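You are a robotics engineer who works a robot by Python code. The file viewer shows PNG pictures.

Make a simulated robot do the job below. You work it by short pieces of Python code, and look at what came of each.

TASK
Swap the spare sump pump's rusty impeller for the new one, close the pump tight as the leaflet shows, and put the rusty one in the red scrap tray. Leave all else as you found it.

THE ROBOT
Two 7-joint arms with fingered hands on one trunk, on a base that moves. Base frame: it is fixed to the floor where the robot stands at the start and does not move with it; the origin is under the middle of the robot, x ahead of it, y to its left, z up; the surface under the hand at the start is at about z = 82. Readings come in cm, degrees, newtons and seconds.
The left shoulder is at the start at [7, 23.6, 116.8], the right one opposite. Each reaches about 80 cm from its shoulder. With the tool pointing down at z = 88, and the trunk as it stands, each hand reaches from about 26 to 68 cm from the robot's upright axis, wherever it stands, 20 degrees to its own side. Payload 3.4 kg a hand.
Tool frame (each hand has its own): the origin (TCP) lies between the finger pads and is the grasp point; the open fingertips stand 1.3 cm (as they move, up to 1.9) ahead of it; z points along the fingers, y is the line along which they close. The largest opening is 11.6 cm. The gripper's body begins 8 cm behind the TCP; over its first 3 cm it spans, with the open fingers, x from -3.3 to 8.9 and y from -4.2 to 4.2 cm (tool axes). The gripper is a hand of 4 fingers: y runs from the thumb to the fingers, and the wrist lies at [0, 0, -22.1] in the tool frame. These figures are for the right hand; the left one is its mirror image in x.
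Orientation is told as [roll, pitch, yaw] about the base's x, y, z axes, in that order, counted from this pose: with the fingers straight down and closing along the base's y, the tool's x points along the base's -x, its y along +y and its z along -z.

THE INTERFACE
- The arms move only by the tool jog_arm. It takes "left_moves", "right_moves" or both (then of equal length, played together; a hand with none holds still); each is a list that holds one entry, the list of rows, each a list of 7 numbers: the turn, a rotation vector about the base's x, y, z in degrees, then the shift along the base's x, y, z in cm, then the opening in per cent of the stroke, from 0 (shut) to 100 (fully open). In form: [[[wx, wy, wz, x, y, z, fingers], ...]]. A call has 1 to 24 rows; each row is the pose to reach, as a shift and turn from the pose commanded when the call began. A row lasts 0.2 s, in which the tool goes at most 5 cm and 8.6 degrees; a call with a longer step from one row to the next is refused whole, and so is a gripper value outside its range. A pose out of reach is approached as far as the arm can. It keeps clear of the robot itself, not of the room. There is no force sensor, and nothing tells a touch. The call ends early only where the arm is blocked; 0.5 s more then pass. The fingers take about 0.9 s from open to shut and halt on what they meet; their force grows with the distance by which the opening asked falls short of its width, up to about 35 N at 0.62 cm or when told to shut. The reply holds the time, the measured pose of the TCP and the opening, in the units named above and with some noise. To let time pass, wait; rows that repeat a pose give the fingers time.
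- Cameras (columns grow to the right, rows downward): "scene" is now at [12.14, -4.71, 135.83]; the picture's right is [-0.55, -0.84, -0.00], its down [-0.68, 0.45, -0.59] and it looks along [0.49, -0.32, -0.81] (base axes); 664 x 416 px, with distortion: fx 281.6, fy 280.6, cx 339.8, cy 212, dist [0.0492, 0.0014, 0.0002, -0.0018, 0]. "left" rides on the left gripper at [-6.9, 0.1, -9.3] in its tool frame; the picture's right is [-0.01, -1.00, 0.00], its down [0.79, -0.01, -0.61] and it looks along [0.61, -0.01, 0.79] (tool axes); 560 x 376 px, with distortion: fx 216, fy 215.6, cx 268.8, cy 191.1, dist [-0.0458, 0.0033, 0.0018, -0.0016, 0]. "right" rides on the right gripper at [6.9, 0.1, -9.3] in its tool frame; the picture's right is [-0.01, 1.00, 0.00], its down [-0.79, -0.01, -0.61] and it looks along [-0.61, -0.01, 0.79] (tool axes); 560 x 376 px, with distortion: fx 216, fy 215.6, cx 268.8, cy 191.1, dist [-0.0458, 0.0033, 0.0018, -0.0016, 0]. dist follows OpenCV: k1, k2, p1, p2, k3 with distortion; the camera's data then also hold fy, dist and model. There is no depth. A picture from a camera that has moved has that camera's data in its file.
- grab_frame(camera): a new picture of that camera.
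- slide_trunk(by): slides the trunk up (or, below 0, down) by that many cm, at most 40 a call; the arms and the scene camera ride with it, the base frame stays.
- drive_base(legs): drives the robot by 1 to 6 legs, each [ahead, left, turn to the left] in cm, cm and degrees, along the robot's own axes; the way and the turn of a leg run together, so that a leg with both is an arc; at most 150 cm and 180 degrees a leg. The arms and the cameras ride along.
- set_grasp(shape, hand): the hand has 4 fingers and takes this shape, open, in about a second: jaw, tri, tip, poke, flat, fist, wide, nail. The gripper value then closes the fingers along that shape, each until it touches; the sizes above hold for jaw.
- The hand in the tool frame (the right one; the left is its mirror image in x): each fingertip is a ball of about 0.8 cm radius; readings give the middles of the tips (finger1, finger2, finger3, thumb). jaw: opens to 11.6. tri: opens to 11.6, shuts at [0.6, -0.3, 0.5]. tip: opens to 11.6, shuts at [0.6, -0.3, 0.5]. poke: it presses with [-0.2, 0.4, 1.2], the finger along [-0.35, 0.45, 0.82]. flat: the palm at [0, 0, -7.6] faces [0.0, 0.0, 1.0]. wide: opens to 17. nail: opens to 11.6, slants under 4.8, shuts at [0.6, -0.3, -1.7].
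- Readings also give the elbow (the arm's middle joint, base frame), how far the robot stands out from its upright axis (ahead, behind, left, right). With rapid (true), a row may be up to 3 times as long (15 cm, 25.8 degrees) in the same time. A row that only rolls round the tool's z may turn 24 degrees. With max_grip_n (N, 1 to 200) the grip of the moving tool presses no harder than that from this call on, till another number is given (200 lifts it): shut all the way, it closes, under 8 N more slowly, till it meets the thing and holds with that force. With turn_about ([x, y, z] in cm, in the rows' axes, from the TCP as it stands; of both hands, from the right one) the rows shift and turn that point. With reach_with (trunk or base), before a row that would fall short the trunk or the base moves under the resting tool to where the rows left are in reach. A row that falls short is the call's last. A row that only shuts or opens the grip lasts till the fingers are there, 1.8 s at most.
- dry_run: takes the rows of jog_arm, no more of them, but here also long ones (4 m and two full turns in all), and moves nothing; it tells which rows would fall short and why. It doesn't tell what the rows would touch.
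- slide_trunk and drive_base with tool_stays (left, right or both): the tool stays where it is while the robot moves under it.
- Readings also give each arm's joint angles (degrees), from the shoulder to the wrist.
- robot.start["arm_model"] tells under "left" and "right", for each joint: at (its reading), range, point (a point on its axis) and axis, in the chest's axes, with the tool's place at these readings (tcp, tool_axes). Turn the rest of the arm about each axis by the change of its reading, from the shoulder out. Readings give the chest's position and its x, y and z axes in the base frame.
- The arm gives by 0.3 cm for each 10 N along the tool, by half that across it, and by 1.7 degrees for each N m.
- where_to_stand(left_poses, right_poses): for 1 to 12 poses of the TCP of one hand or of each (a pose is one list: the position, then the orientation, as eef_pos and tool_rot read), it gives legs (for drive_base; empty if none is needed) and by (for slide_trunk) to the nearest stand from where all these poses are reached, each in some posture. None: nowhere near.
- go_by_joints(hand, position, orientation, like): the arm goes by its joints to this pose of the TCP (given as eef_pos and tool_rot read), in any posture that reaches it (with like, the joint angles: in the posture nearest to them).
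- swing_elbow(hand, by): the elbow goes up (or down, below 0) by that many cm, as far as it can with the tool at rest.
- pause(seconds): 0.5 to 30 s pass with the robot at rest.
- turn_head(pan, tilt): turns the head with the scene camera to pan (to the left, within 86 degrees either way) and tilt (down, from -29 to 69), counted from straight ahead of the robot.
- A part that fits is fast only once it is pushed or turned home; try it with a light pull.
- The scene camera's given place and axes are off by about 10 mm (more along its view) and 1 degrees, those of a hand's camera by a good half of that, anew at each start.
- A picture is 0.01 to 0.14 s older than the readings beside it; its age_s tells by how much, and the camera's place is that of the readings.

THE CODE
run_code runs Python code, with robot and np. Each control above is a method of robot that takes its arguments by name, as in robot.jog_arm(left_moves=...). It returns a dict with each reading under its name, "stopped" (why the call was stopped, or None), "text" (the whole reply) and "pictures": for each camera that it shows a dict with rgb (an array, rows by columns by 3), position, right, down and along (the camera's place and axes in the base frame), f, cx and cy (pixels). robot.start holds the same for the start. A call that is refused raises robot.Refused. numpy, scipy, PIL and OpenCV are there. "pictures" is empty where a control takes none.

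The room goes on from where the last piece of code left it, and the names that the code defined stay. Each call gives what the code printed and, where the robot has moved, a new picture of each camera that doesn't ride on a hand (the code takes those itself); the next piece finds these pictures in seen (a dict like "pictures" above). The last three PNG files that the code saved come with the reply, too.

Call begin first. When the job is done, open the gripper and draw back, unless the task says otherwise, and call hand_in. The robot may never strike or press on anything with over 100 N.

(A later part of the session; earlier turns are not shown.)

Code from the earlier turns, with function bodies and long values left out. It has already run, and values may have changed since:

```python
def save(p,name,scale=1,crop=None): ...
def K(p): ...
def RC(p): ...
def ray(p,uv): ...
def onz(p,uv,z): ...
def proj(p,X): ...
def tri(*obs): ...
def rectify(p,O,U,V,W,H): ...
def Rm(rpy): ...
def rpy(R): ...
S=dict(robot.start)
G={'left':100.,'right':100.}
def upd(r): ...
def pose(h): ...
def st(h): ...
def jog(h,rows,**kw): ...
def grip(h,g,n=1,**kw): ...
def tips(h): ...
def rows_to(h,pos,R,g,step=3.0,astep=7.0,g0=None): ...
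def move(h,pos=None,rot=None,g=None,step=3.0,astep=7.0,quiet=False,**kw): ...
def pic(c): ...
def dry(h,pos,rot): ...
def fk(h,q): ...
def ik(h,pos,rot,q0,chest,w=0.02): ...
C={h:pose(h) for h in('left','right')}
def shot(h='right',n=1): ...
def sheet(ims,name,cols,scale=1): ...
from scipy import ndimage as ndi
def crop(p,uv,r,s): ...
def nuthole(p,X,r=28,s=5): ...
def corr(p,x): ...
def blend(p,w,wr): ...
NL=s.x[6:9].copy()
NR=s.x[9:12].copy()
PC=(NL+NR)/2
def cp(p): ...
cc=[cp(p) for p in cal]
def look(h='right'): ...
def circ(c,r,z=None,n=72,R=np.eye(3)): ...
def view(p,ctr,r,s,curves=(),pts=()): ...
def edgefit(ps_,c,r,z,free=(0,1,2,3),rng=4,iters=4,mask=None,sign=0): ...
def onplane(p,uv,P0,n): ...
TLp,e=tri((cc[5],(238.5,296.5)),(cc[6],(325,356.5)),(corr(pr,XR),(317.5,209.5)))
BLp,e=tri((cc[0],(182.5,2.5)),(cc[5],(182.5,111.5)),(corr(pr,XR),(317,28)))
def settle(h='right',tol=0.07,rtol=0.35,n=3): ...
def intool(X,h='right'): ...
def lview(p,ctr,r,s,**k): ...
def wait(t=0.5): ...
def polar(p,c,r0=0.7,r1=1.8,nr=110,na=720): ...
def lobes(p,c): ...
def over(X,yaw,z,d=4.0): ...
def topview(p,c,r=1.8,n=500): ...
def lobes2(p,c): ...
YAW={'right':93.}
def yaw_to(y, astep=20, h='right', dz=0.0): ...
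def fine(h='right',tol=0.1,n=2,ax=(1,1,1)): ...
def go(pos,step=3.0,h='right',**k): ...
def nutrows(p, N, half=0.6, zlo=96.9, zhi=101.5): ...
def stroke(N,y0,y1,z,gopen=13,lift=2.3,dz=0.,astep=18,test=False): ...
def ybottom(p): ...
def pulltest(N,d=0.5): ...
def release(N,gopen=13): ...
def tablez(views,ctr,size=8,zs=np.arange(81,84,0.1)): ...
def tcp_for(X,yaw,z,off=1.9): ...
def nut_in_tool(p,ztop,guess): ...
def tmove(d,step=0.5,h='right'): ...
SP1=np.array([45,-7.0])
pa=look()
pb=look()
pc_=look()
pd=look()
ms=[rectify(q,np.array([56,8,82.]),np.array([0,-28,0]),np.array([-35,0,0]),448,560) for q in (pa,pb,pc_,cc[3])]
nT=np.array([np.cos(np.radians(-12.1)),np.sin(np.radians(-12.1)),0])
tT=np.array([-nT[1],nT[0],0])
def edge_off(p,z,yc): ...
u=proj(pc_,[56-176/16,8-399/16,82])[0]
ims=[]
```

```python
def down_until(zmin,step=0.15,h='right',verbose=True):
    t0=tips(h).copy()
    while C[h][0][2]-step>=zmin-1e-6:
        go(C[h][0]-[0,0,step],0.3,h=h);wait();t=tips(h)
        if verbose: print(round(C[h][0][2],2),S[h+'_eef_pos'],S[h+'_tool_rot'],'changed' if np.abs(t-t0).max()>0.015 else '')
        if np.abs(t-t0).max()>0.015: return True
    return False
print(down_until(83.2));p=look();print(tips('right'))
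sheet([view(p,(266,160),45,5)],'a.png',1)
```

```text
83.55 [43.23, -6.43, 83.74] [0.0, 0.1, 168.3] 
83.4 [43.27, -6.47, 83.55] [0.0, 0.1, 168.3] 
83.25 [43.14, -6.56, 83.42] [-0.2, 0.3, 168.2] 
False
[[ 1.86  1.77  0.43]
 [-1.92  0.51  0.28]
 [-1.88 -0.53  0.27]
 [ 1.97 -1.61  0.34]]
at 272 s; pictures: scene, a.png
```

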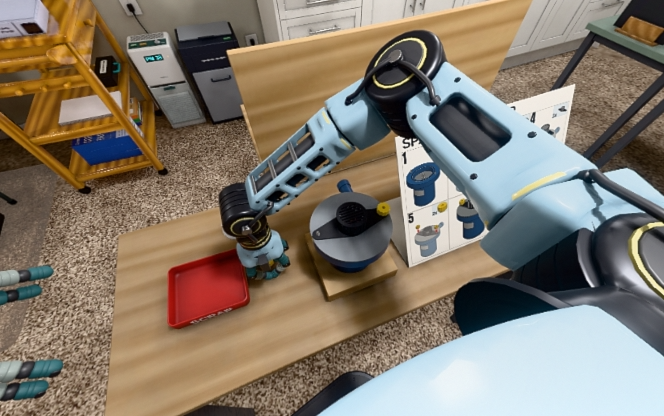

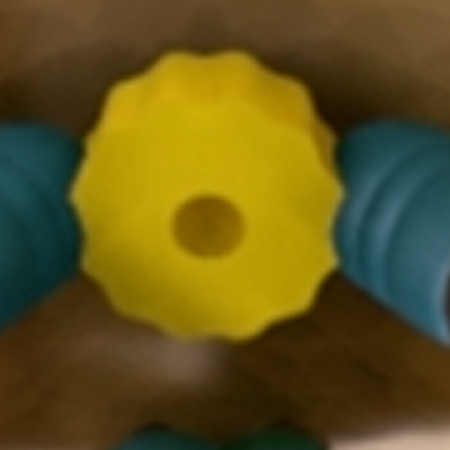

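```python
go(C['right'][0]+[0,0,0.1],0.3)
grip('right',30);p=look()
go(C['right'][0]+[0,0,3],1);p1=look()
go(C['right'][0]+[0,0,6],2);yaw_to(100);p2=look()
x=edgefit([p,p1,p2],SP1,1.23,83.65,free=(0,1,2),rng=7);print(x);N1=x[0][:3].copy()
sheet([view(q,N1,50,5,[circ(N1,1.23)]) for q in(p,p1,p2)],'a.png',3)
# clearance model for the right nut
def hand_caps(tipn,tipf):
    caps=[]
    for x,ty in((1.9,tipn),(-1.9,tipf)):
        for sg in(1,-1):
            d=ty-1.7
            J=[np.array([x,sg*ty,0.45]),np.array([x,sg*(2.9+0.85*d),-1.6]),np.array([x,sg*(4.78+0.5*d),-4.45]),np.array([x,sg*2.9,-8.8])]
            for a,b,r0,r1 in zip(J[:-1],J[1:],(0.8,0.85,1.2),(0.85,1.2,1.3)):
                for t in np.linspace(0,1,8): caps.append(np.r_[a+(b-a)*t,r0+(r1-r0)*t])
    for x in np.linspace(-2.3,2.3,4):
        for y in np.linspace(-3.2,3.2,5):
            for z in(-9,-11): caps.append([x,y,z,1.0])
    for x in np.linspace(5,8.4,4):
        for y in np.linspace(-2,2,5):
            for z in(-8.5,-10,-11.5): caps.append([x,y,z,0.5])
    return np.array(caps)
Ul=np.array([-0.21,-0.978,0])*43;Vl=TLp-BLp
LP=np.array([BLp+Ul*a+Vl*b for a in np.linspace(0,0.3,40) for b in np.linspace(0.4,1,90)])
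from scipy.spatial import cKDTree
LT=cKDTree(LP)
def clear(P,yaw,tipn,tipf):
    c=hand_caps(tipn,tipf);X=P+c[:,:3]@Rm([0,0,yaw]).T
    dl=(LT.query(X)[0]-c[:,3]).min()
    dr=np.linalg.norm(X[:,:2]-PC[:2],axis=1)-2.91;dz=X[:,2]-100.17
    dc=(np.where(dz>0,np.hypot(np.maximum(dr,0),dz),dr)-c[:,3]).min()
    return round(dl,1),round(dc,1)
for yaw in range(-10,321,15):
    P=np.array([NR[0],NR[1],98.8])
    print(yaw,'4pt shut',clear(P,yaw,0.4,0.4),'open',clear(P,yaw,1.55,1.55),'lifted',clear(P+[0,0,2.3],yaw,1.55,1.55),'| near pair',clear(tcp_for(NR,yaw,98.8),yaw,1.75,0.5),clear(tcp_for(NR,yaw,98.8),yaw,2.4,2.4),'| far pair',clear(tcp_for(NR,yaw,98.8,-1.9),yaw,0.5,1.75),clear(tcp_for(NR,yaw,98.8,-1.9),yaw,2.4,2.4))
```

```text
(array([45.02, -6.93, 83.66,  1.23]), 235, 0.02948554752026733)
-10 4pt shut (np.float64(0.8), np.float64(1.0)) open (np.float64(0.5), np.float64(0.4)) lifted (np.float64(1.6), np.float64(1.7)) | near pair (np.float64(-0.5), np.float64(0.0)) (np.float64(-1.1), np.float64(-0.4)) | far pair (np.float64(1.9), np.float64(0.0)) (np.float64(1.6), np.float64(-0.4))
5 4pt shut (np.float64(0.5), np.float64(0.6)) open (np.float64(-0.0), np.float64(-0.1)) lifted (np.float64(1.0), np.float64(1.2)) | near pair (np.float64(0.7), np.float64(0.2)) (np.float64(-0.0), np.float64(-0.2)) | far pair (np.float64(1.2), np.float64(0.2)) (np.float64(0.9), np.float64(-0.1))
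20 4pt shut (np.float64(1.0), np.float64(0.4)) open (np.float64(0.5), np.float64(-0.3)) lifted (np.float64(0.9), np.float64(0.8)) | near pair (np.float64(0.4), np.float64(-0.0)) (np.float64(0.2), np.float64(-1.3)) | far pair (np.float64(0.4), np.float64(0.7)) (np.float64(0.2), np.float64(0.5))
35 4pt shut (np.float64(1.0), np.float64(0.3)) open (np.float64(0.6), np.float64(-0.1)) lifted (np.float64(1.8), np.float64(0.7)) | near pair (np.float64(0.4), np.float64(-0.6)) (np.float64(0.1), np.float64(-2.0)) | far pair (np.float64(0.4), np.float64(1.4)) (np.float64(0.1), np.float64(1.3))
50 4pt shut (np.float64(0.5), np.float64(0.6)) open (np.float64(-0.0), np.float64(0.4)) lifted (np.float64(1.0), np.float64(0.8)) | near pair (np.float64(1.2), np.float64(-1.1)) (np.float64(1.1), np.float64(-1.6)) | far pair (np.float64(0.8), np.float64(2.2)) (np.float64(0.1), np.float64(2.2))
65 4pt shut (np.float64(0.8), np.float64(1.0)) open (np.float64(0.6), np.float64(1.0)) lifted (np.float64(1.0), np.float64(1.1)) | near pair (np.float64(2.4), np.float64(-0.9)) (np.float64(2.4), np.float64(-0.8)) | far pair (np.float64(-0.3), np.float64(2.9)) (np.float64(-1.0), np.float64(3.0))
80 4pt shut (np.float64(1.7), np.float64(1.2)) open (np.float64(1.7), np.float64(1.3)) lifted (np.float64(1.8), np.float64(1.4)) | near pair (np.float64(3.3), np.float64(-0.7)) (np.float64(3.3), np.float64(-0.0)) | far pair (np.float64(-0.1), np.float64(3.2)) (np.float64(-0.1), np.float64(3.4))
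95 4pt shut (np.float64(1.4), np.float64(0.8)) open (np.float64(1.4), np.float64(0.9)) lifted (np.float64(2.6), np.float64(1.0)) | near pair (np.float64(1.9), np.float64(-1.1)) (np.float64(1.9), np.float64(-1.0)) | far pair (np.float64(0.4), np.float64(2.8)) (np.float64(1.0), np.float64(2.8))
110 4pt shut (np.float64(-0.1), np.float64(0.5)) open (np.float64(-0.1), np.float64(0.2)) lifted (np.float64(1.1), np.float64(0.7)) | near pair (np.float64(0.8), np.float64(-1.0)) (np.float64(0.8), np.float64(-1.8)) | far pair (np.float64(-0.4), np.float64(2.0)) (np.float64(-0.4), np.float64(2.0))
125 4pt shut (np.float64(-0.3), np.float64(0.3)) open (np.float64(-0.3), np.float64(-0.2)) lifted (np.float64(0.5), np.float64(0.7)) | near pair (np.float64(0.9), np.float64(-0.5)) (np.float64(0.9), np.float64(-1.9)) | far pair (np.float64(-0.4), np.float64(1.2)) (np.float64(-0.4), np.float64(1.1))
140 4pt shut (np.float64(-0.4), np.float64(0.4)) open (np.float64(-0.4), np.float64(-0.2)) lifted (np.float64(0.6), np.float64(0.9)) | near pair (np.float64(0.9), np.float64(0.2)) (np.float64(0.9), np.float64(-1.0)) | far pair (np.float64(-0.5), np.float64(0.6)) (np.float64(-0.5), np.float64(0.3))
155 4pt shut (np.float64(0.4), np.float64(0.7)) open (np.float64(0.4), np.float64(0.0)) lifted (np.float64(0.8), np.float64(1.3)) | near pair (np.float64(0.9), np.float64(0.1)) (np.float64(0.9), np.float64(-0.2)) | far pair (np.float64(-0.2), np.float64(0.1)) (np.float64(-0.7), np.float64(-0.2))
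170 4pt shut (np.float64(0.8), np.float64(1.0)) open (np.float64(0.5), np.float64(0.4)) lifted (np.float64(1.6), np.float64(1.7)) | near pair (np.float64(1.9), np.float64(0.0)) (np.float64(1.6), np.float64(-0.4)) | far pair (np.float64(-0.5), np.float64(0.0)) (np.float64(-1.1), np.float64(-0.4))
185 4pt shut (np.float64(0.5), np.float64(0.6)) open (np.float64(-0.0), np.float64(-0.1)) lifted (np.float64(1.0), np.float64(1.2)) | near pair (np.float64(1.2), np.float64(0.2)) (np.float64(0.9), np.float64(-0.1)) | far pair (np.float64(0.7), np.float64(0.2)) (np.float64(-0.0), np.float64(-0.2))
200 4pt shut (np.float64(1.0), np.float64(0.4)) open (np.float64(0.5), np.float64(-0.3)) lifted (np.float64(0.9), np.float64(0.8)) | near pair (np.float64(0.4), np.float64(0.7)) (np.float64(0.2), np.float64(0.5)) | far pair (np.float64(0.4), np.float64(-0.0)) (np.float64(0.2), np.float64(-1.3))
215 4pt shut (np.float64(1.0), np.float64(0.3)) open (np.float64(0.6), np.float64(-0.1)) lifted (np.float64(1.8), np.float64(0.7)) | near pair (np.float64(0.4), np.float64(1.4)) (np.float64(0.1), np.float64(1.3)) | far pair (np.float64(0.4), np.float64(-0.6)) (np.float64(0.1), np.float64(-2.0))
230 4pt shut (np.float64(0.5), np.float64(0.6)) open (np.float64(-0.0), np.float64(0.4)) lifted (np.float64(1.0), np.float64(0.8)) | near pair (np.float64(0.8), np.float64(2.2)) (np.float64(0.1), np.float64(2.2)) | far pair (np.float64(1.2), np.float64(-1.1)) (np.float64(1.1), np.float64(-1.6))
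245 4pt shut (np.float64(0.8), np.float64(1.0)) open (np.float64(0.6), np.float64(1.0)) lifted (np.float64(1.0), np.float64(1.1)) | near pair (np.float64(-0.3), np.float64(2.9)) (np.float64(-1.0), np.float64(3.0)) | far pair (np.float64(2.4), np.float64(-0.9)) (np.float64(2.4), np.float64(-0.8))
260 4pt shut (np.float64(1.7), np.float64(1.2)) open (np.float64(1.7), np.float64(1.3)) lifted (np.float64(1.8), np.float64(1.4)) | near pair (np.float64(-0.1), np.float64(3.2)) (np.float64(-0.1), np.float64(3.4)) | far pair (np.float64(3.6), np.float64(-0.7)) (np.float64(3.6), np.float64(-0.0))
275 4pt shut (np.float64(2.2), np.float64(0.8)) open (np.float64(2.4), np.float64(0.9)) lifted (np.float64(2.6), np.float64(1.0)) | near pair (np.float64(0.4), np.float64(2.8)) (np.float64(1.0), np.float64(2.8)) | far pair (np.float64(4.2), np.float64(-1.1)) (np.float64(4.3), np.float64(-1.0))
290 4pt shut (np.float64(2.1), np.float64(0.5)) open (np.float64(1.9), np.float64(0.2)) lifted (np.float64(2.7), np.float64(0.7)) | near pair (np.float64(0.3), np.float64(2.0)) (np.float64(0.5), np.float64(2.0)) | far pair (np.float64(3.8), np.float64(-1.0)) (np.float64(3.8), np.float64(-1.8))
305 4pt shut (np.float64(2.0), np.float64(0.3)) open (np.float64(1.7), np.float64(-0.2)) lifted (np.float64(2.3), np.float64(0.7)) | near pair (np.float64(0.3), np.float64(1.2)) (np.float64(-0.4), np.float64(1.1)) | far pair (np.float64(3.3), np.float64(-0.5)) (np.float64(3.2), np.float64(-1.9))
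320 4pt shut (np.float64(1.8), np.float64(0.4)) open (np.float64(1.4), np.float64(-0.2)) lifted (np.float64(2.1), np.float64(0.9)) | near pair (np.float64(0.1), np.float64(0.6)) (np.float64(-0.5), np.float64(0.3)) | far pair (np.float64(2.9), np.float64(0.2)) (np.float64(2.6), np.float64(-1.0))
at 279 s; pictures: scene, a.png
```

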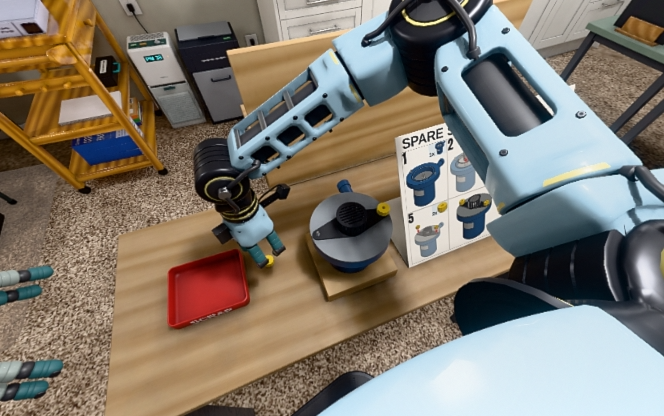

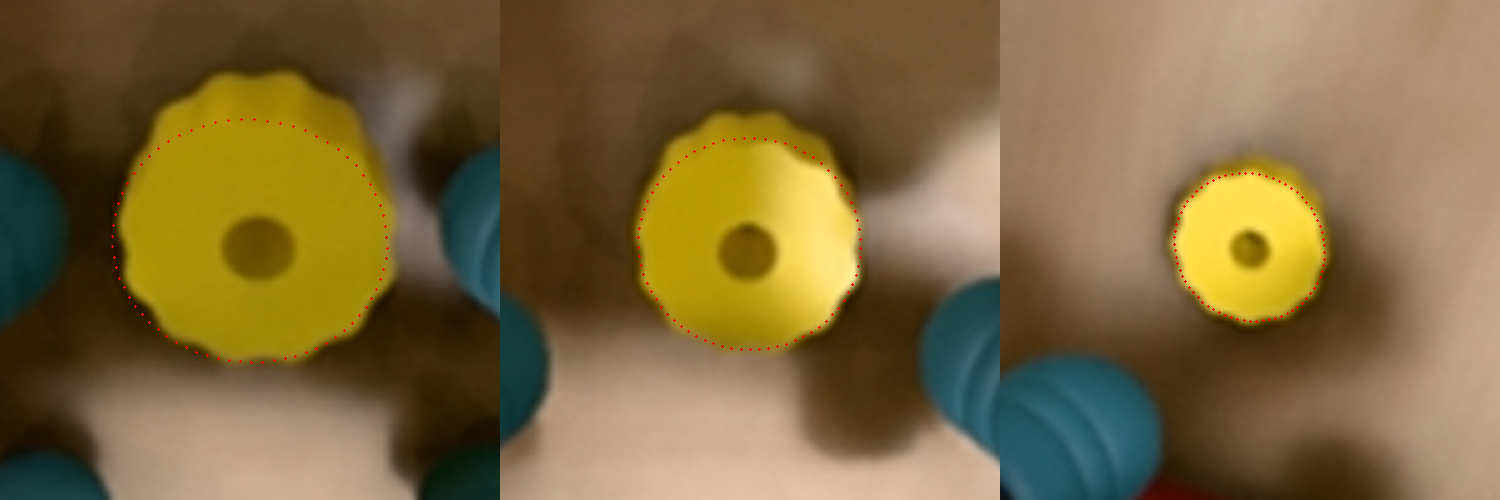

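```python
ZT=82.05
go([44,-7,106],3);grip('right',13,max_grip_n=200);yaw_to(258)
go([NR[0],NR[1]+3,106]);go([NR[0],NR[1],102],1.5);fine()
p0=look();print(edgefit([p0],NR,1.23,NR[2],free=(0,1),rng=5))
ref_scene=pic('scene')
def nut_top(p,N,zg):
    # height of the nut's top with its axis known
    return round(float(edgefit([p],N,1.23,zg,free=(2,),rng=4)[0][2]),2)
zR=98.8;nR=0
ims=[view(p0,NR,60,4,[circ(NR,1.23)])]
for k in range(2):
    pp,t=stroke(NR,171,284,zR,dz=0.03,astep=15);zR+=0.03;nR+=1
    p=look();print(pp,t[:,1],nut_top(p,NR,zR));ims.append(view(p,NR,60,4,[circ(NR,1.23)]))
sheet(ims,'a.png',3);save(p,'b.png',2)
```

```text
(array([ 34.06, -29.68,  98.81,   1.23]), 76, 0.030783031034919528)
[34.02, -29.67, 98.81] [ 0.56  0.39 -0.56 -0.09] 98.7
[34.13, -29.58, 98.84] [ 0.32  0.27 -0.32 -0.12] 98.92
at 316 s; pictures: scene, a.png, b.png
```

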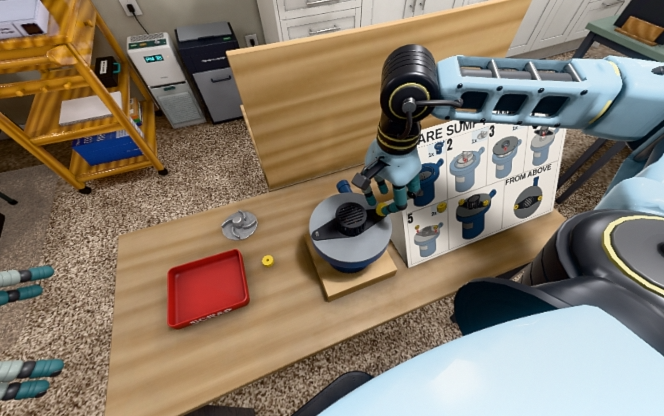

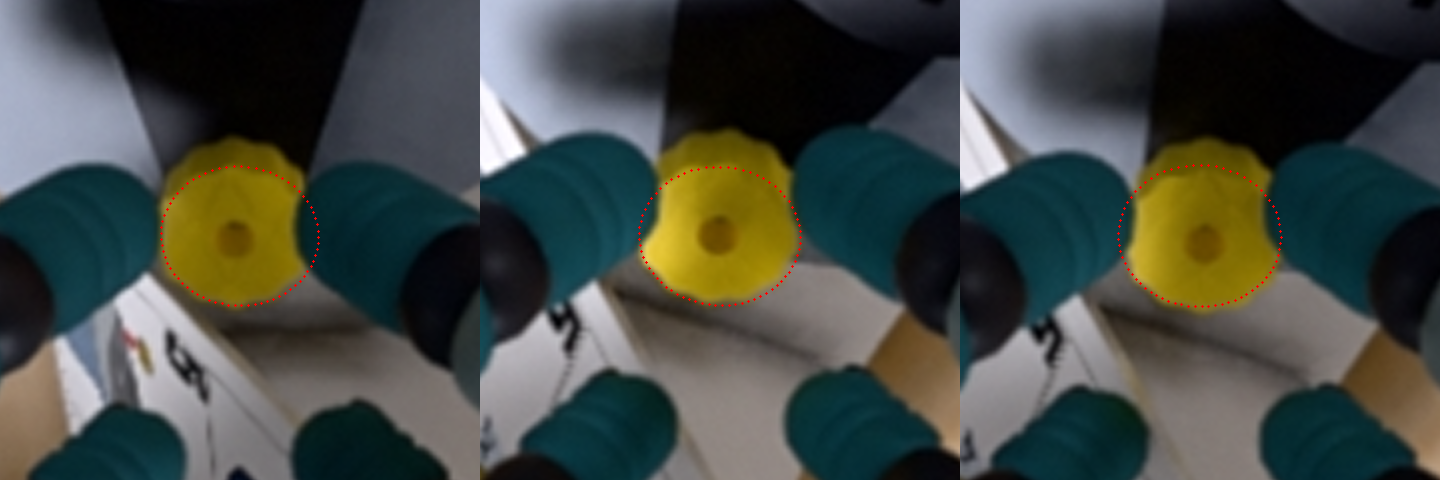

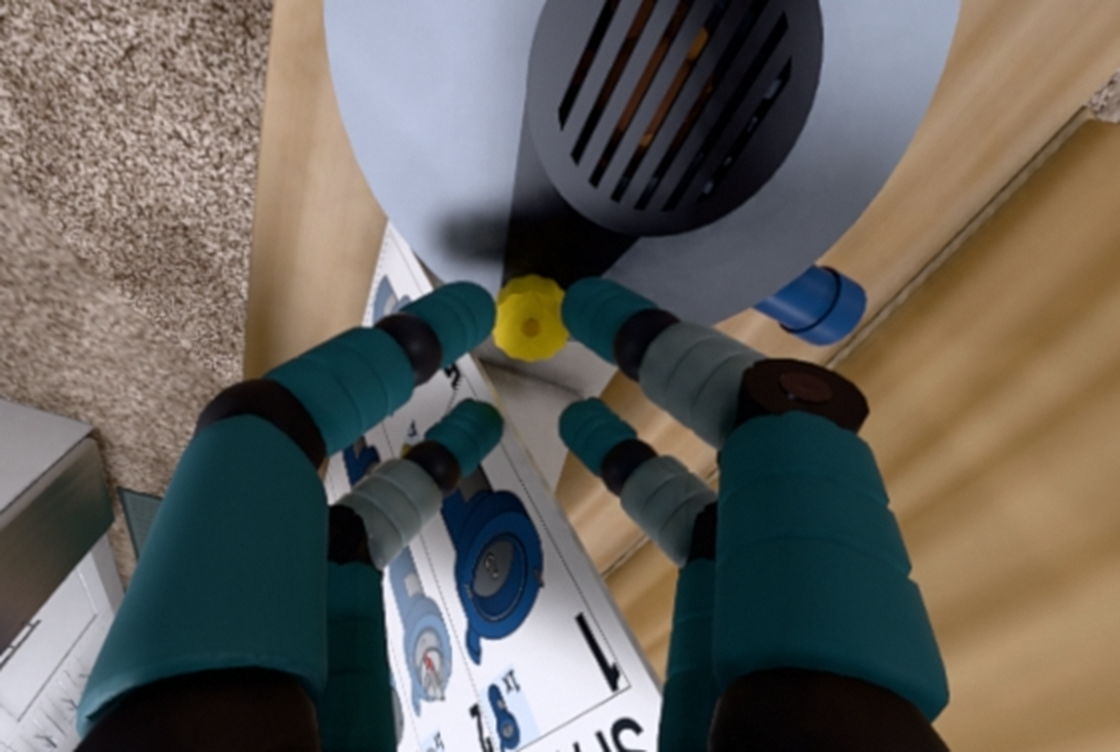

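```python
def gauge(N,zg,yaws=(284,225,171),z=104):
    go([N[0],N[1],z],1.5);g0=G['right'];grip('right',34);V=[]
    for y in yaws: yaw_to(y);V.append(look())
    a=edgefit(V,N,1.23,zg,free=(0,1,2),rng=4)[0]
    b=edgefit(V,PC,7.98,96.96,free=(0,1,2),rng=4)[0];c=edgefit(V,PC,2.91,100.17,free=(0,1,2),rng=4)[0]
    print('nut',a[:3],'plate',b[:3],'cage',c[:3],'rise',round(a[2]-98.83-((b[2]-96.96)+(c[2]-100.17))/2,2))
    grip('right',g0);return V,a[:3]
for k in range(6):
    pp,t=stroke(NR,171,284,zR,dz=0.03,astep=15);zR+=0.03;nR+=1;print(pp,t[:,1])
V,a=gauge(NR,zR)
sheet([view(q,a,40,6,[circ(a,1.23)]) for q in V],'a.png',3)
```

```text
[34.06, -29.83, 98.96] [ 0.49  0.48 -0.37 -0.25]
[34.04, -29.67, 98.77] [ 0.36  0.32 -0.27 -0.01]
[34.06, -29.73, 99.01] [ 0.45  0.54 -0.42 -0.32]
[34.1, -29.7, 98.87] [ 0.69  0.33 -0.35 -0.29]
[34.29, -29.66, 98.97] [ 0.51  0.07 -0.38 -0.29]
[34.16, -29.69, 99.01] [ 0.42  0.27 -0.28 -0.14]
nut [ 34.11 -29.68  99.04] plate [ 35.49 -23.08  96.93] cage [ 35.53 -23.03 100.16] rise 0.23
at 397 s; pictures: scene, a.png
```

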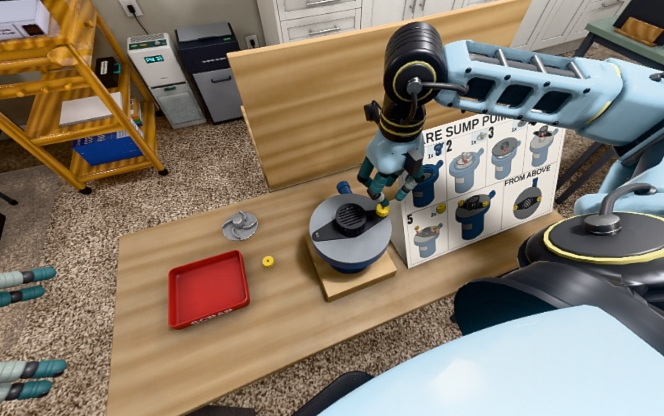

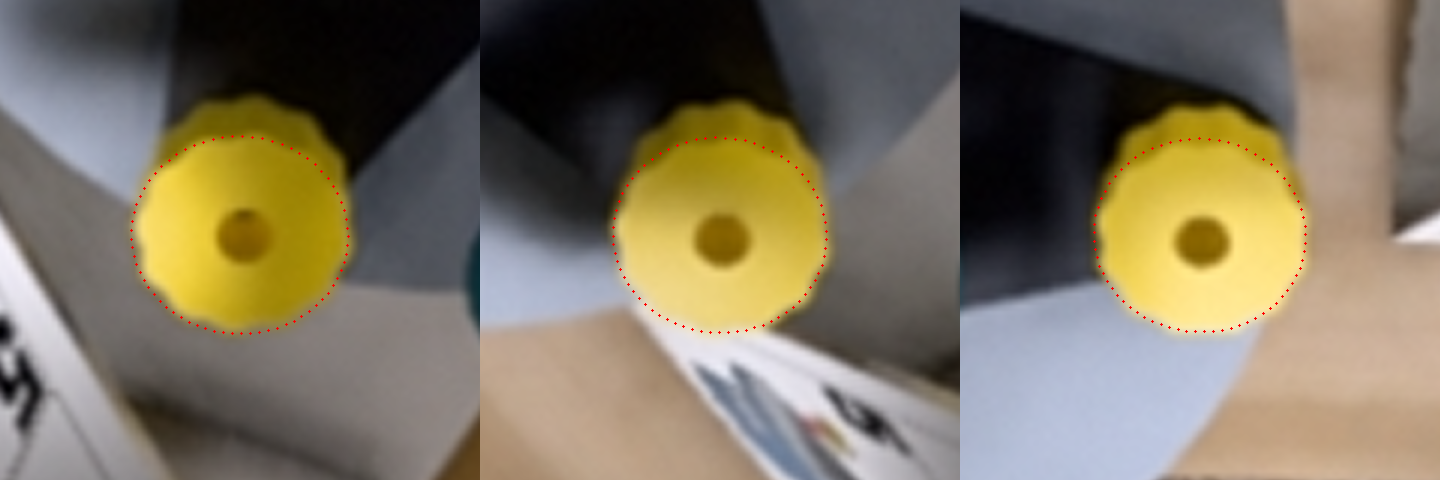

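```python
for k in range(8):
    pp,t=stroke(NR,171,284,zR,dz=0.03,astep=15);zR+=0.03;nR+=1;print(pp,t[:,1])
V,a=gauge(NR,zR+0.1,yaws=(171,225,280))
sheet([view(q,a,40,6,[circ(a,1.23)]) for q in V],'a.png',3)
```

```text
[34.12, -29.67, 99.07] [ 0.44  0.37 -0.2  -0.06]
[33.99, -29.7, 99.0] [ 0.55  0.63 -0.44 -0.3 ]
[34.05, -29.75, 99.07] [ 0.35  0.28 -0.36 -0.01]
[34.2, -29.64, 99.14] [ 0.61  0.36 -0.31 -0.3 ]
[34.08, -29.52, 99.23] [ 0.49  0.71 -0.37  0.  ]
[34.31, -29.64, 99.25] [ 0.6   0.3  -0.33 -0.21]
[34.13, -29.72, 99.17] [ 0.39  0.4  -0.46 -0.27]
[34.13, -29.66, 99.19] [ 0.6   0.4  -0.41 -0.27]
nut [ 34.08 -29.67  99.17] plate [ 35.51 -23.07  96.94] cage [ 35.53 -23.03 100.16] rise 0.36
at 498 s; pictures: scene, a.png
```

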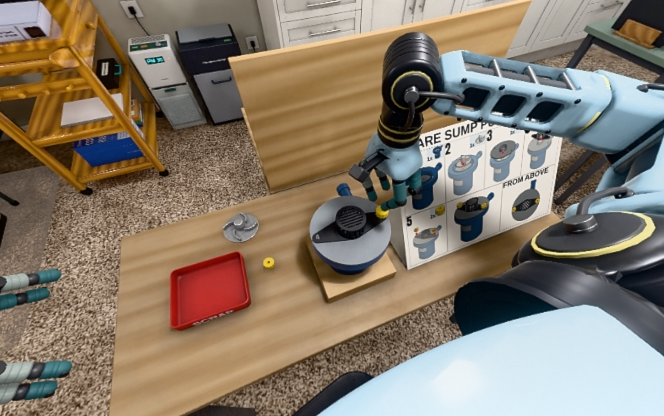

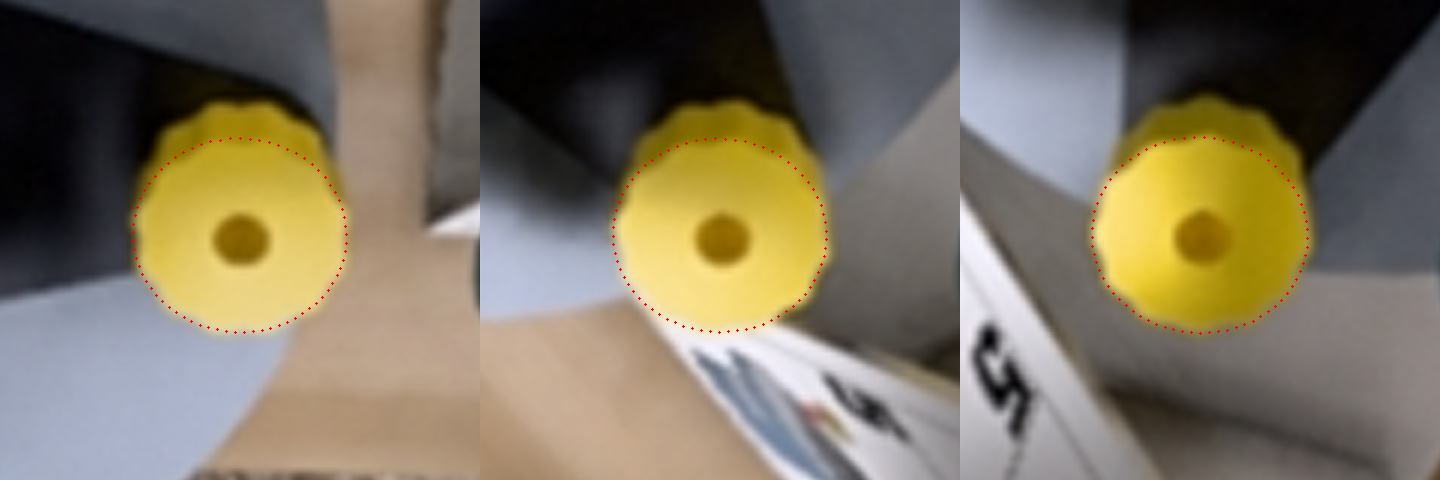

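```python
def pinch_nut(c,yaw,force=12,zoff=-0.15,g=30):
    grip('right',g)
    go(tcp_for(c,yaw,c[2]+2.3),1.5);fine(n=1);go(tcp_for(c,yaw,c[2]+zoff),0.8);fine()
    p=look();cb,ct=nut_in_tool(p,c[2],c);print('nut in tool',ct)
    d=np.array([ct[0]-1.92,ct[1]-0.03,0])
    if np.abs(d).max()>0.06: tmove(np.clip(d,-.4,.4))
    grip('right',0,max_grip_n=force);wait();print(tips('right')[[0,3]].ravel(),S['right_finger_gap'])
    return p
cN=np.array([34.11,-29.68,99.2])
p0=pinch_nut(cN,280);p1=look();st('right')
go(C['right'][0]+[0,0,0.5],0.25);p2=look();st('right')
sheet([view(q,(270,160),70,4) for q in(p0,p1,p2)],'a.png',3)
```

```text
nut in tool [ 1.9  -0.07 -0.07]
[ 1.85  2.12  0.47  1.91 -1.89  0.49] 1.41
right pos [34.33, -31.68, 99.1] rot [0.1, 0.1, -79.9] gap 1.25 j [28.7, 87.0, -34.6, 132.8, -95.8, 87.3, -145.7]
right pos [34.43, -31.57, 99.61] rot [0.1, 0.1, -79.9] gap 1.19 j [29.2, 87.3, -34.0, 133.0, -94.9, 87.9, -145.6]
at 509 s; pictures: scene, a.png
```

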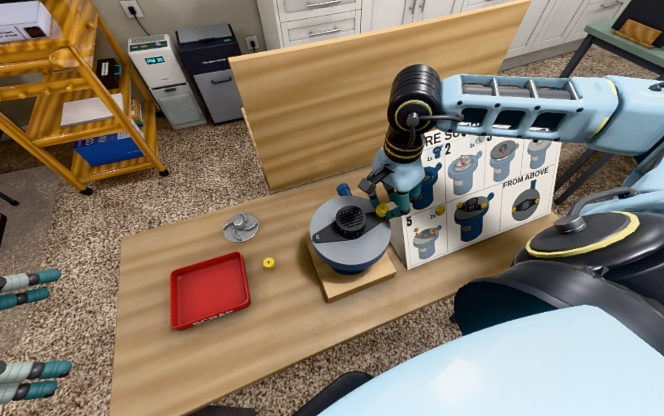

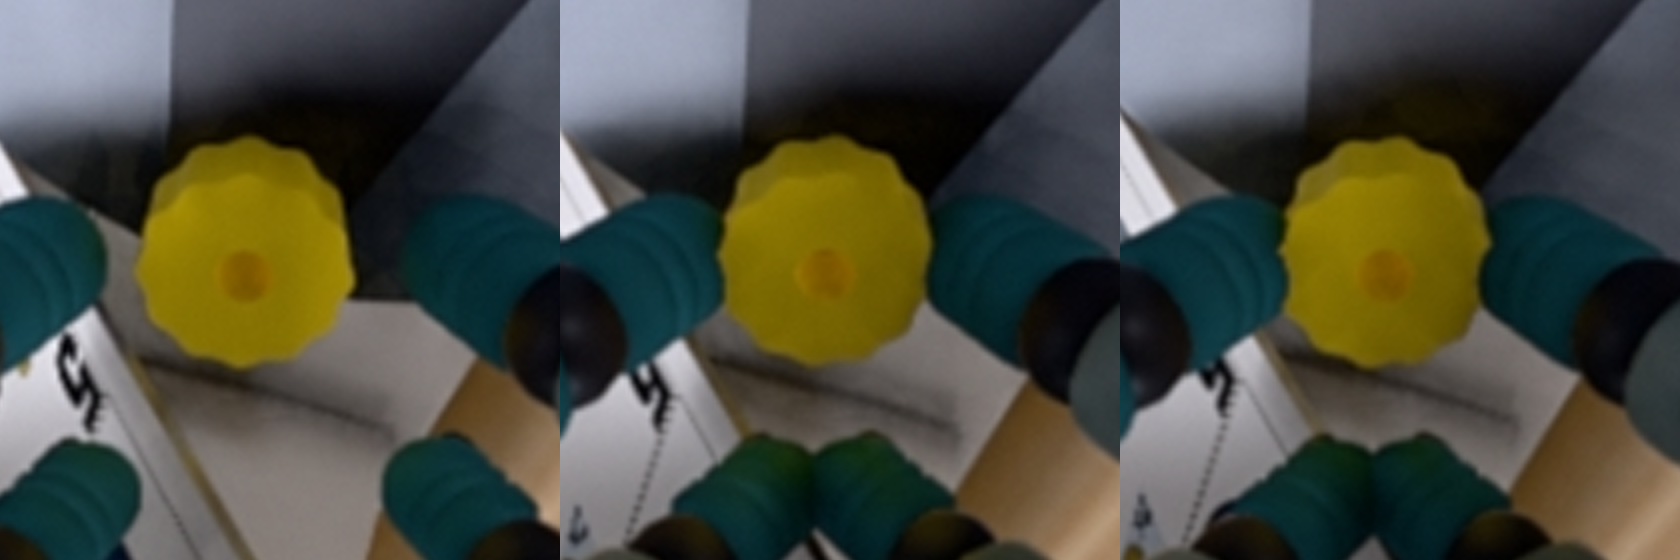

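```python
print(S['right_elbow'],S['chest position'])
go(C['right'][0]+[0,0,1.5],0.5);go(C['right'][0]+[0,0.6,2.2],1)
go([35.5,-26,104],1.5);p=look()
r=upd(robot.swing_elbow(hand='right',by=4));print(S['right_elbow']);st('right')
go([37,-18,104],2)
move('right',[37,-12,104],[0,0,200],quiet=True);YAW['right']=200.
SP2=np.array([38.3,-6.0])
move('right',tcp_for(SP2,168,101),[0,0,168]);YAW['right']=168.
go(tcp_for(SP2,168,86),2);fine();p1=look();st('right');print(S['right_elbow'],S['chest position'])
sheet([p,p1],'a.png',2,1.6)
```

```text
[10.55, -50.73, 123.1] [0.3, 0.02, 124.48]
[16.02, -49.43, 121.07]
right pos [35.6, -25.98, 103.94] rot [0.1, 0.1, -79.9] gap 1.19 j [61.3, 74.4, -56.4, 132.7, -91.6, 99.0, -134.1]
right pos [36.39, -5.48, 100.98] rot [0.2, 0.1, 168.0] gap 1.2 j [75.4, 30.8, -78.0, 119.0, -99.2, 100.0, 8.0]
right pos [36.4, -5.63, 85.98] rot [0.0, 0.2, 168.0] gap 1.2 j [62.5, 30.7, -91.2, 110.5, -117.9, 84.3, 3.5]
[29.19, -34.89, 112.49] [0.28, 0.06, 124.21]
at 526 s; pictures: scene, a.png
```

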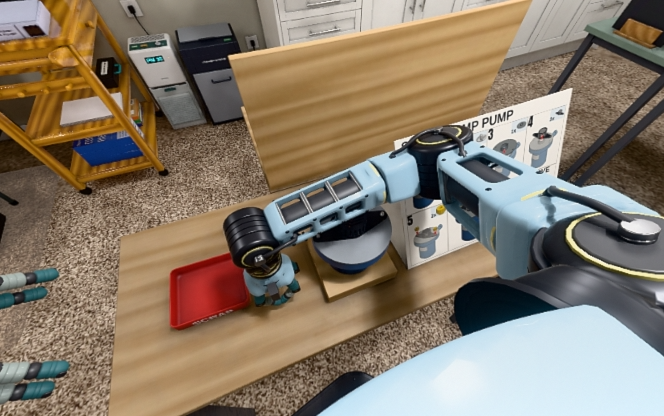

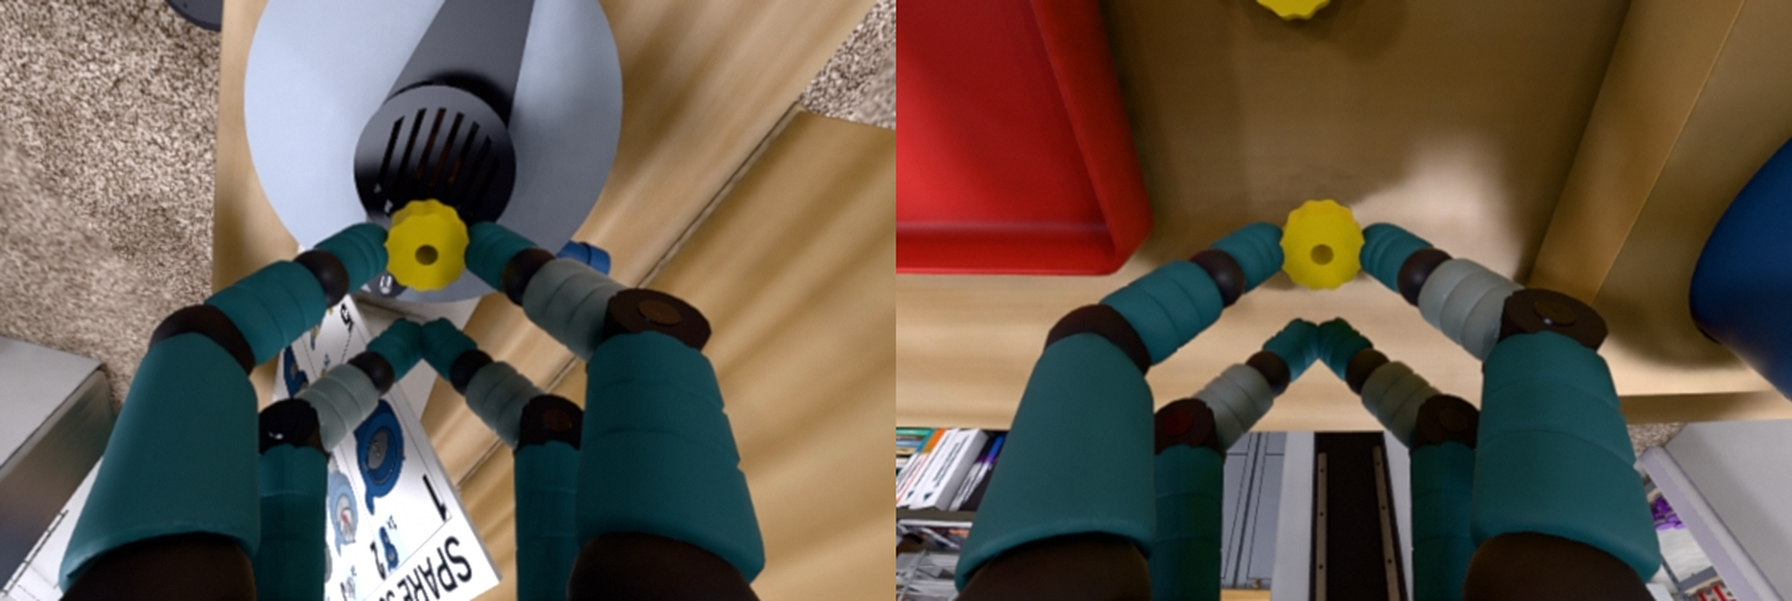

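```python
r=upd(robot.swing_elbow(hand='right',by=9));print(S['right_elbow']);st('right')
fine()
go(tcp_for(SP2,168,84.1),0.6);fine()
for z in [83.7,83.45]:
    go(tcp_for(SP2,168,z),0.2);p=look();print(z,S['right_eef_pos'])
grip('right',30);p=look()
go(C['right'][0]+[0,0,3],1);p1=look()
go(C['right'][0]+[0,0,6],2);p2=look()
x=edgefit([p,p1,p2],SP2,1.23,83.66,free=(0,1,2),rng=7);print(x);N2=x[0][:3].copy()
sheet([view(q,N2,50,5,[circ(N2,1.23)]) for q in(p,p1,p2)],'a.png',3)
go([37,-8,107],3);print(S['right_elbow']);st('right')
```

```text
[32.93, -32.67, 122.47]
right pos [36.44, -5.66, 85.97] rot [-0.2, -0.1, 168.1] gap 1.2 j [88.5, 24.5, -118.2, 110.2, -102.3, 63.4, 10.8]
83.7 [36.44, -5.67, 83.7]
83.45 [36.38, -5.6, 83.56]
(array([38.09, -6.12, 83.47,  1.23]), 250, 0.027250433766836113)
[29.48, -37.82, 132.07]
right pos [37.01, -7.92, 106.99] rot [0.2, -0.2, 168.1] gap 3.54 j [109.5, 36.1, -100.6, 119.9, -75.7, 83.4, 3.3]
at 539 s; pictures: scene, a.png
```

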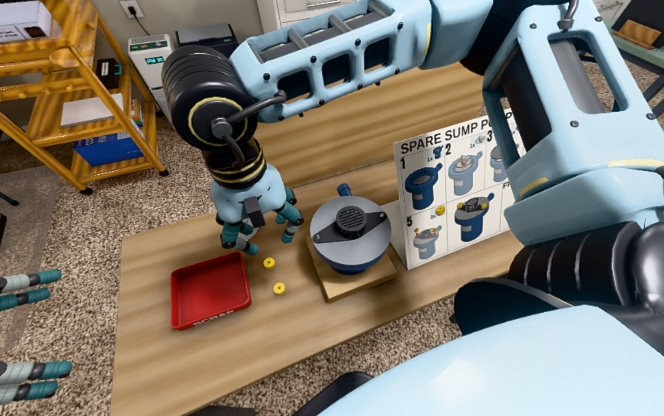

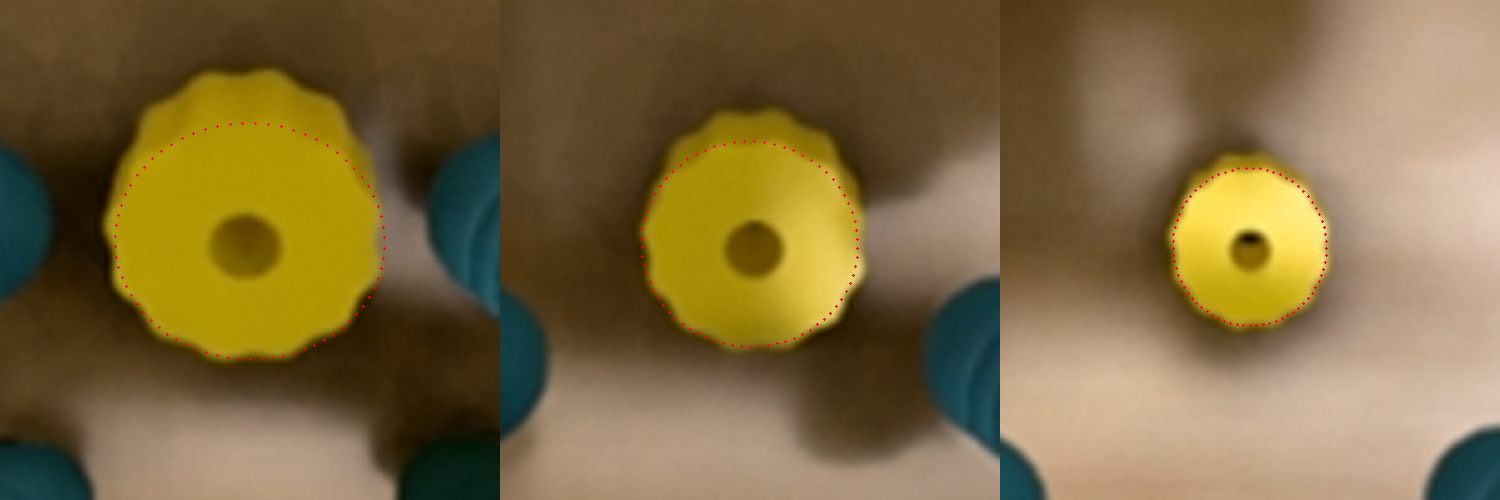

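```python
grip('right',80)
go([PC[0],PC[1],106]);go([PC[0],PC[1],103.5]);Vs=[]
for y in (258,168,78,0):
    yaw_to(y);Vs.append(look())
yaw_to(78)
SL=np.array([NL[0],NL[1],98.05]);SR=np.array([NR[0],NR[1],98.05])
sheet([view(q,X,22,10,[],[X]) for X in(SL,SR) for q in Vs],'a.png',4)
print(edgefit(Vs,PC,2.91,100.17,rng=3),edgefit(Vs,PC,7.98,96.96,rng=3))
```

```text
(array([ 35.54, -23.02, 100.2 ,   2.9 ]), 313, 0.024123985587733987) (array([ 35.55, -23.03,  96.96,   7.98]), 327, 0.023146857504206864)
at 553 s; pictures: scene, a.png
```

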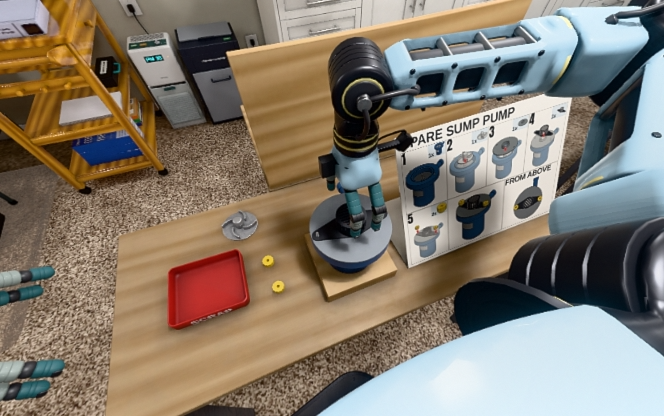

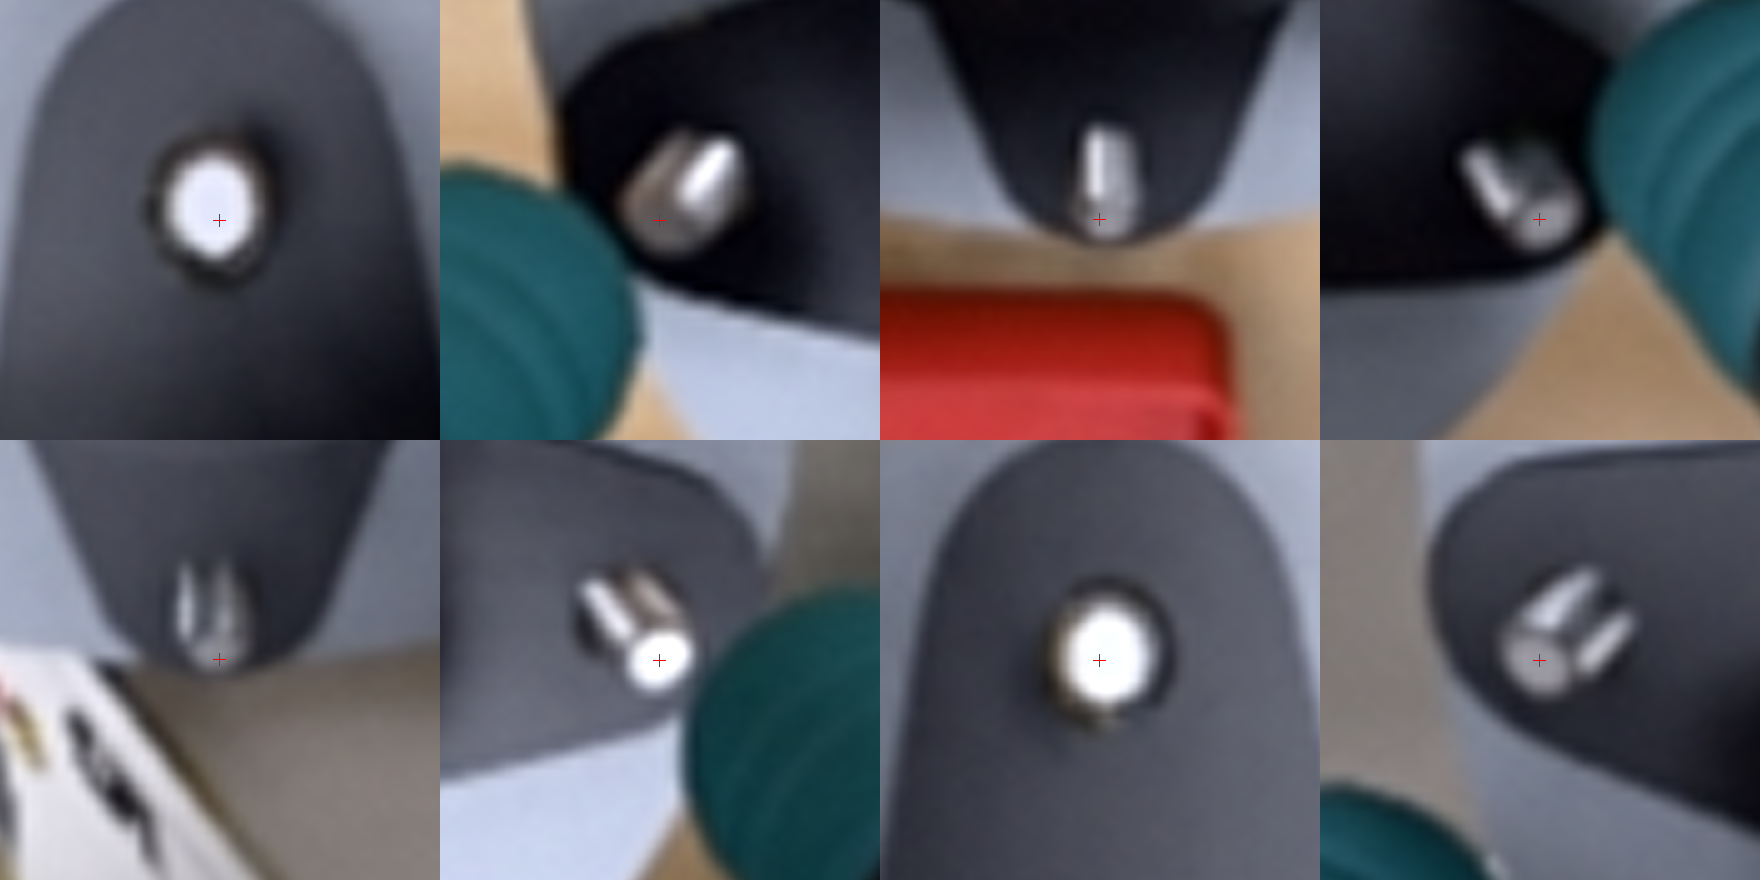

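```python
PC=np.array([35.55,-23.04,98.0]);PY=77.9
grip('right',55);yaw_to(PY)
go([PC[0],PC[1],101]);fine();go([PC[0],PC[1],99.3],0.8);fine();st('right')
grip('right',0,max_grip_n=15);wait();print(tips('right'),S['right_finger_gap'])
refStr=look();st('right')
go(C['right'][0]+[0,0,0.5],0.25);p1=look();st('right')
go(C['right'][0]+[0,0,0.8],0.3);p2=look();st('right')
sheet([refStr,p1,p2],'a.png',2,1.6)
```

```text
right pos [35.33, -23.02, 99.34] rot [0.0, 0.1, 77.9] gap 6.35 j [109.0, 69.4, -114.1, 133.5, -89.7, 80.9, 74.7]
[[ 1.95  2.79  0.4 ]
 [-1.88  2.82  0.46]
 [-1.91 -2.85  0.39]
 [ 1.88 -2.81  0.43]] 4.15
right pos [35.38, -23.03, 99.31] rot [-0.1, 0.0, 78.0] gap 4.15 j [109.0, 69.5, -114.1, 133.6, -89.8, 80.9, 74.7]
right pos [35.41, -22.95, 99.91] rot [-0.1, 0.1, 78.0] gap 4.15 j [109.6, 69.5, -113.4, 133.7, -88.8, 81.7, 74.8]
right pos [35.41, -22.87, 100.79] rot [0.0, 0.1, 77.9] gap 4.15 j [110.3, 69.5, -112.5, 133.6, -87.4, 82.7, 74.6]
at 567 s; pictures: scene, a.png
```

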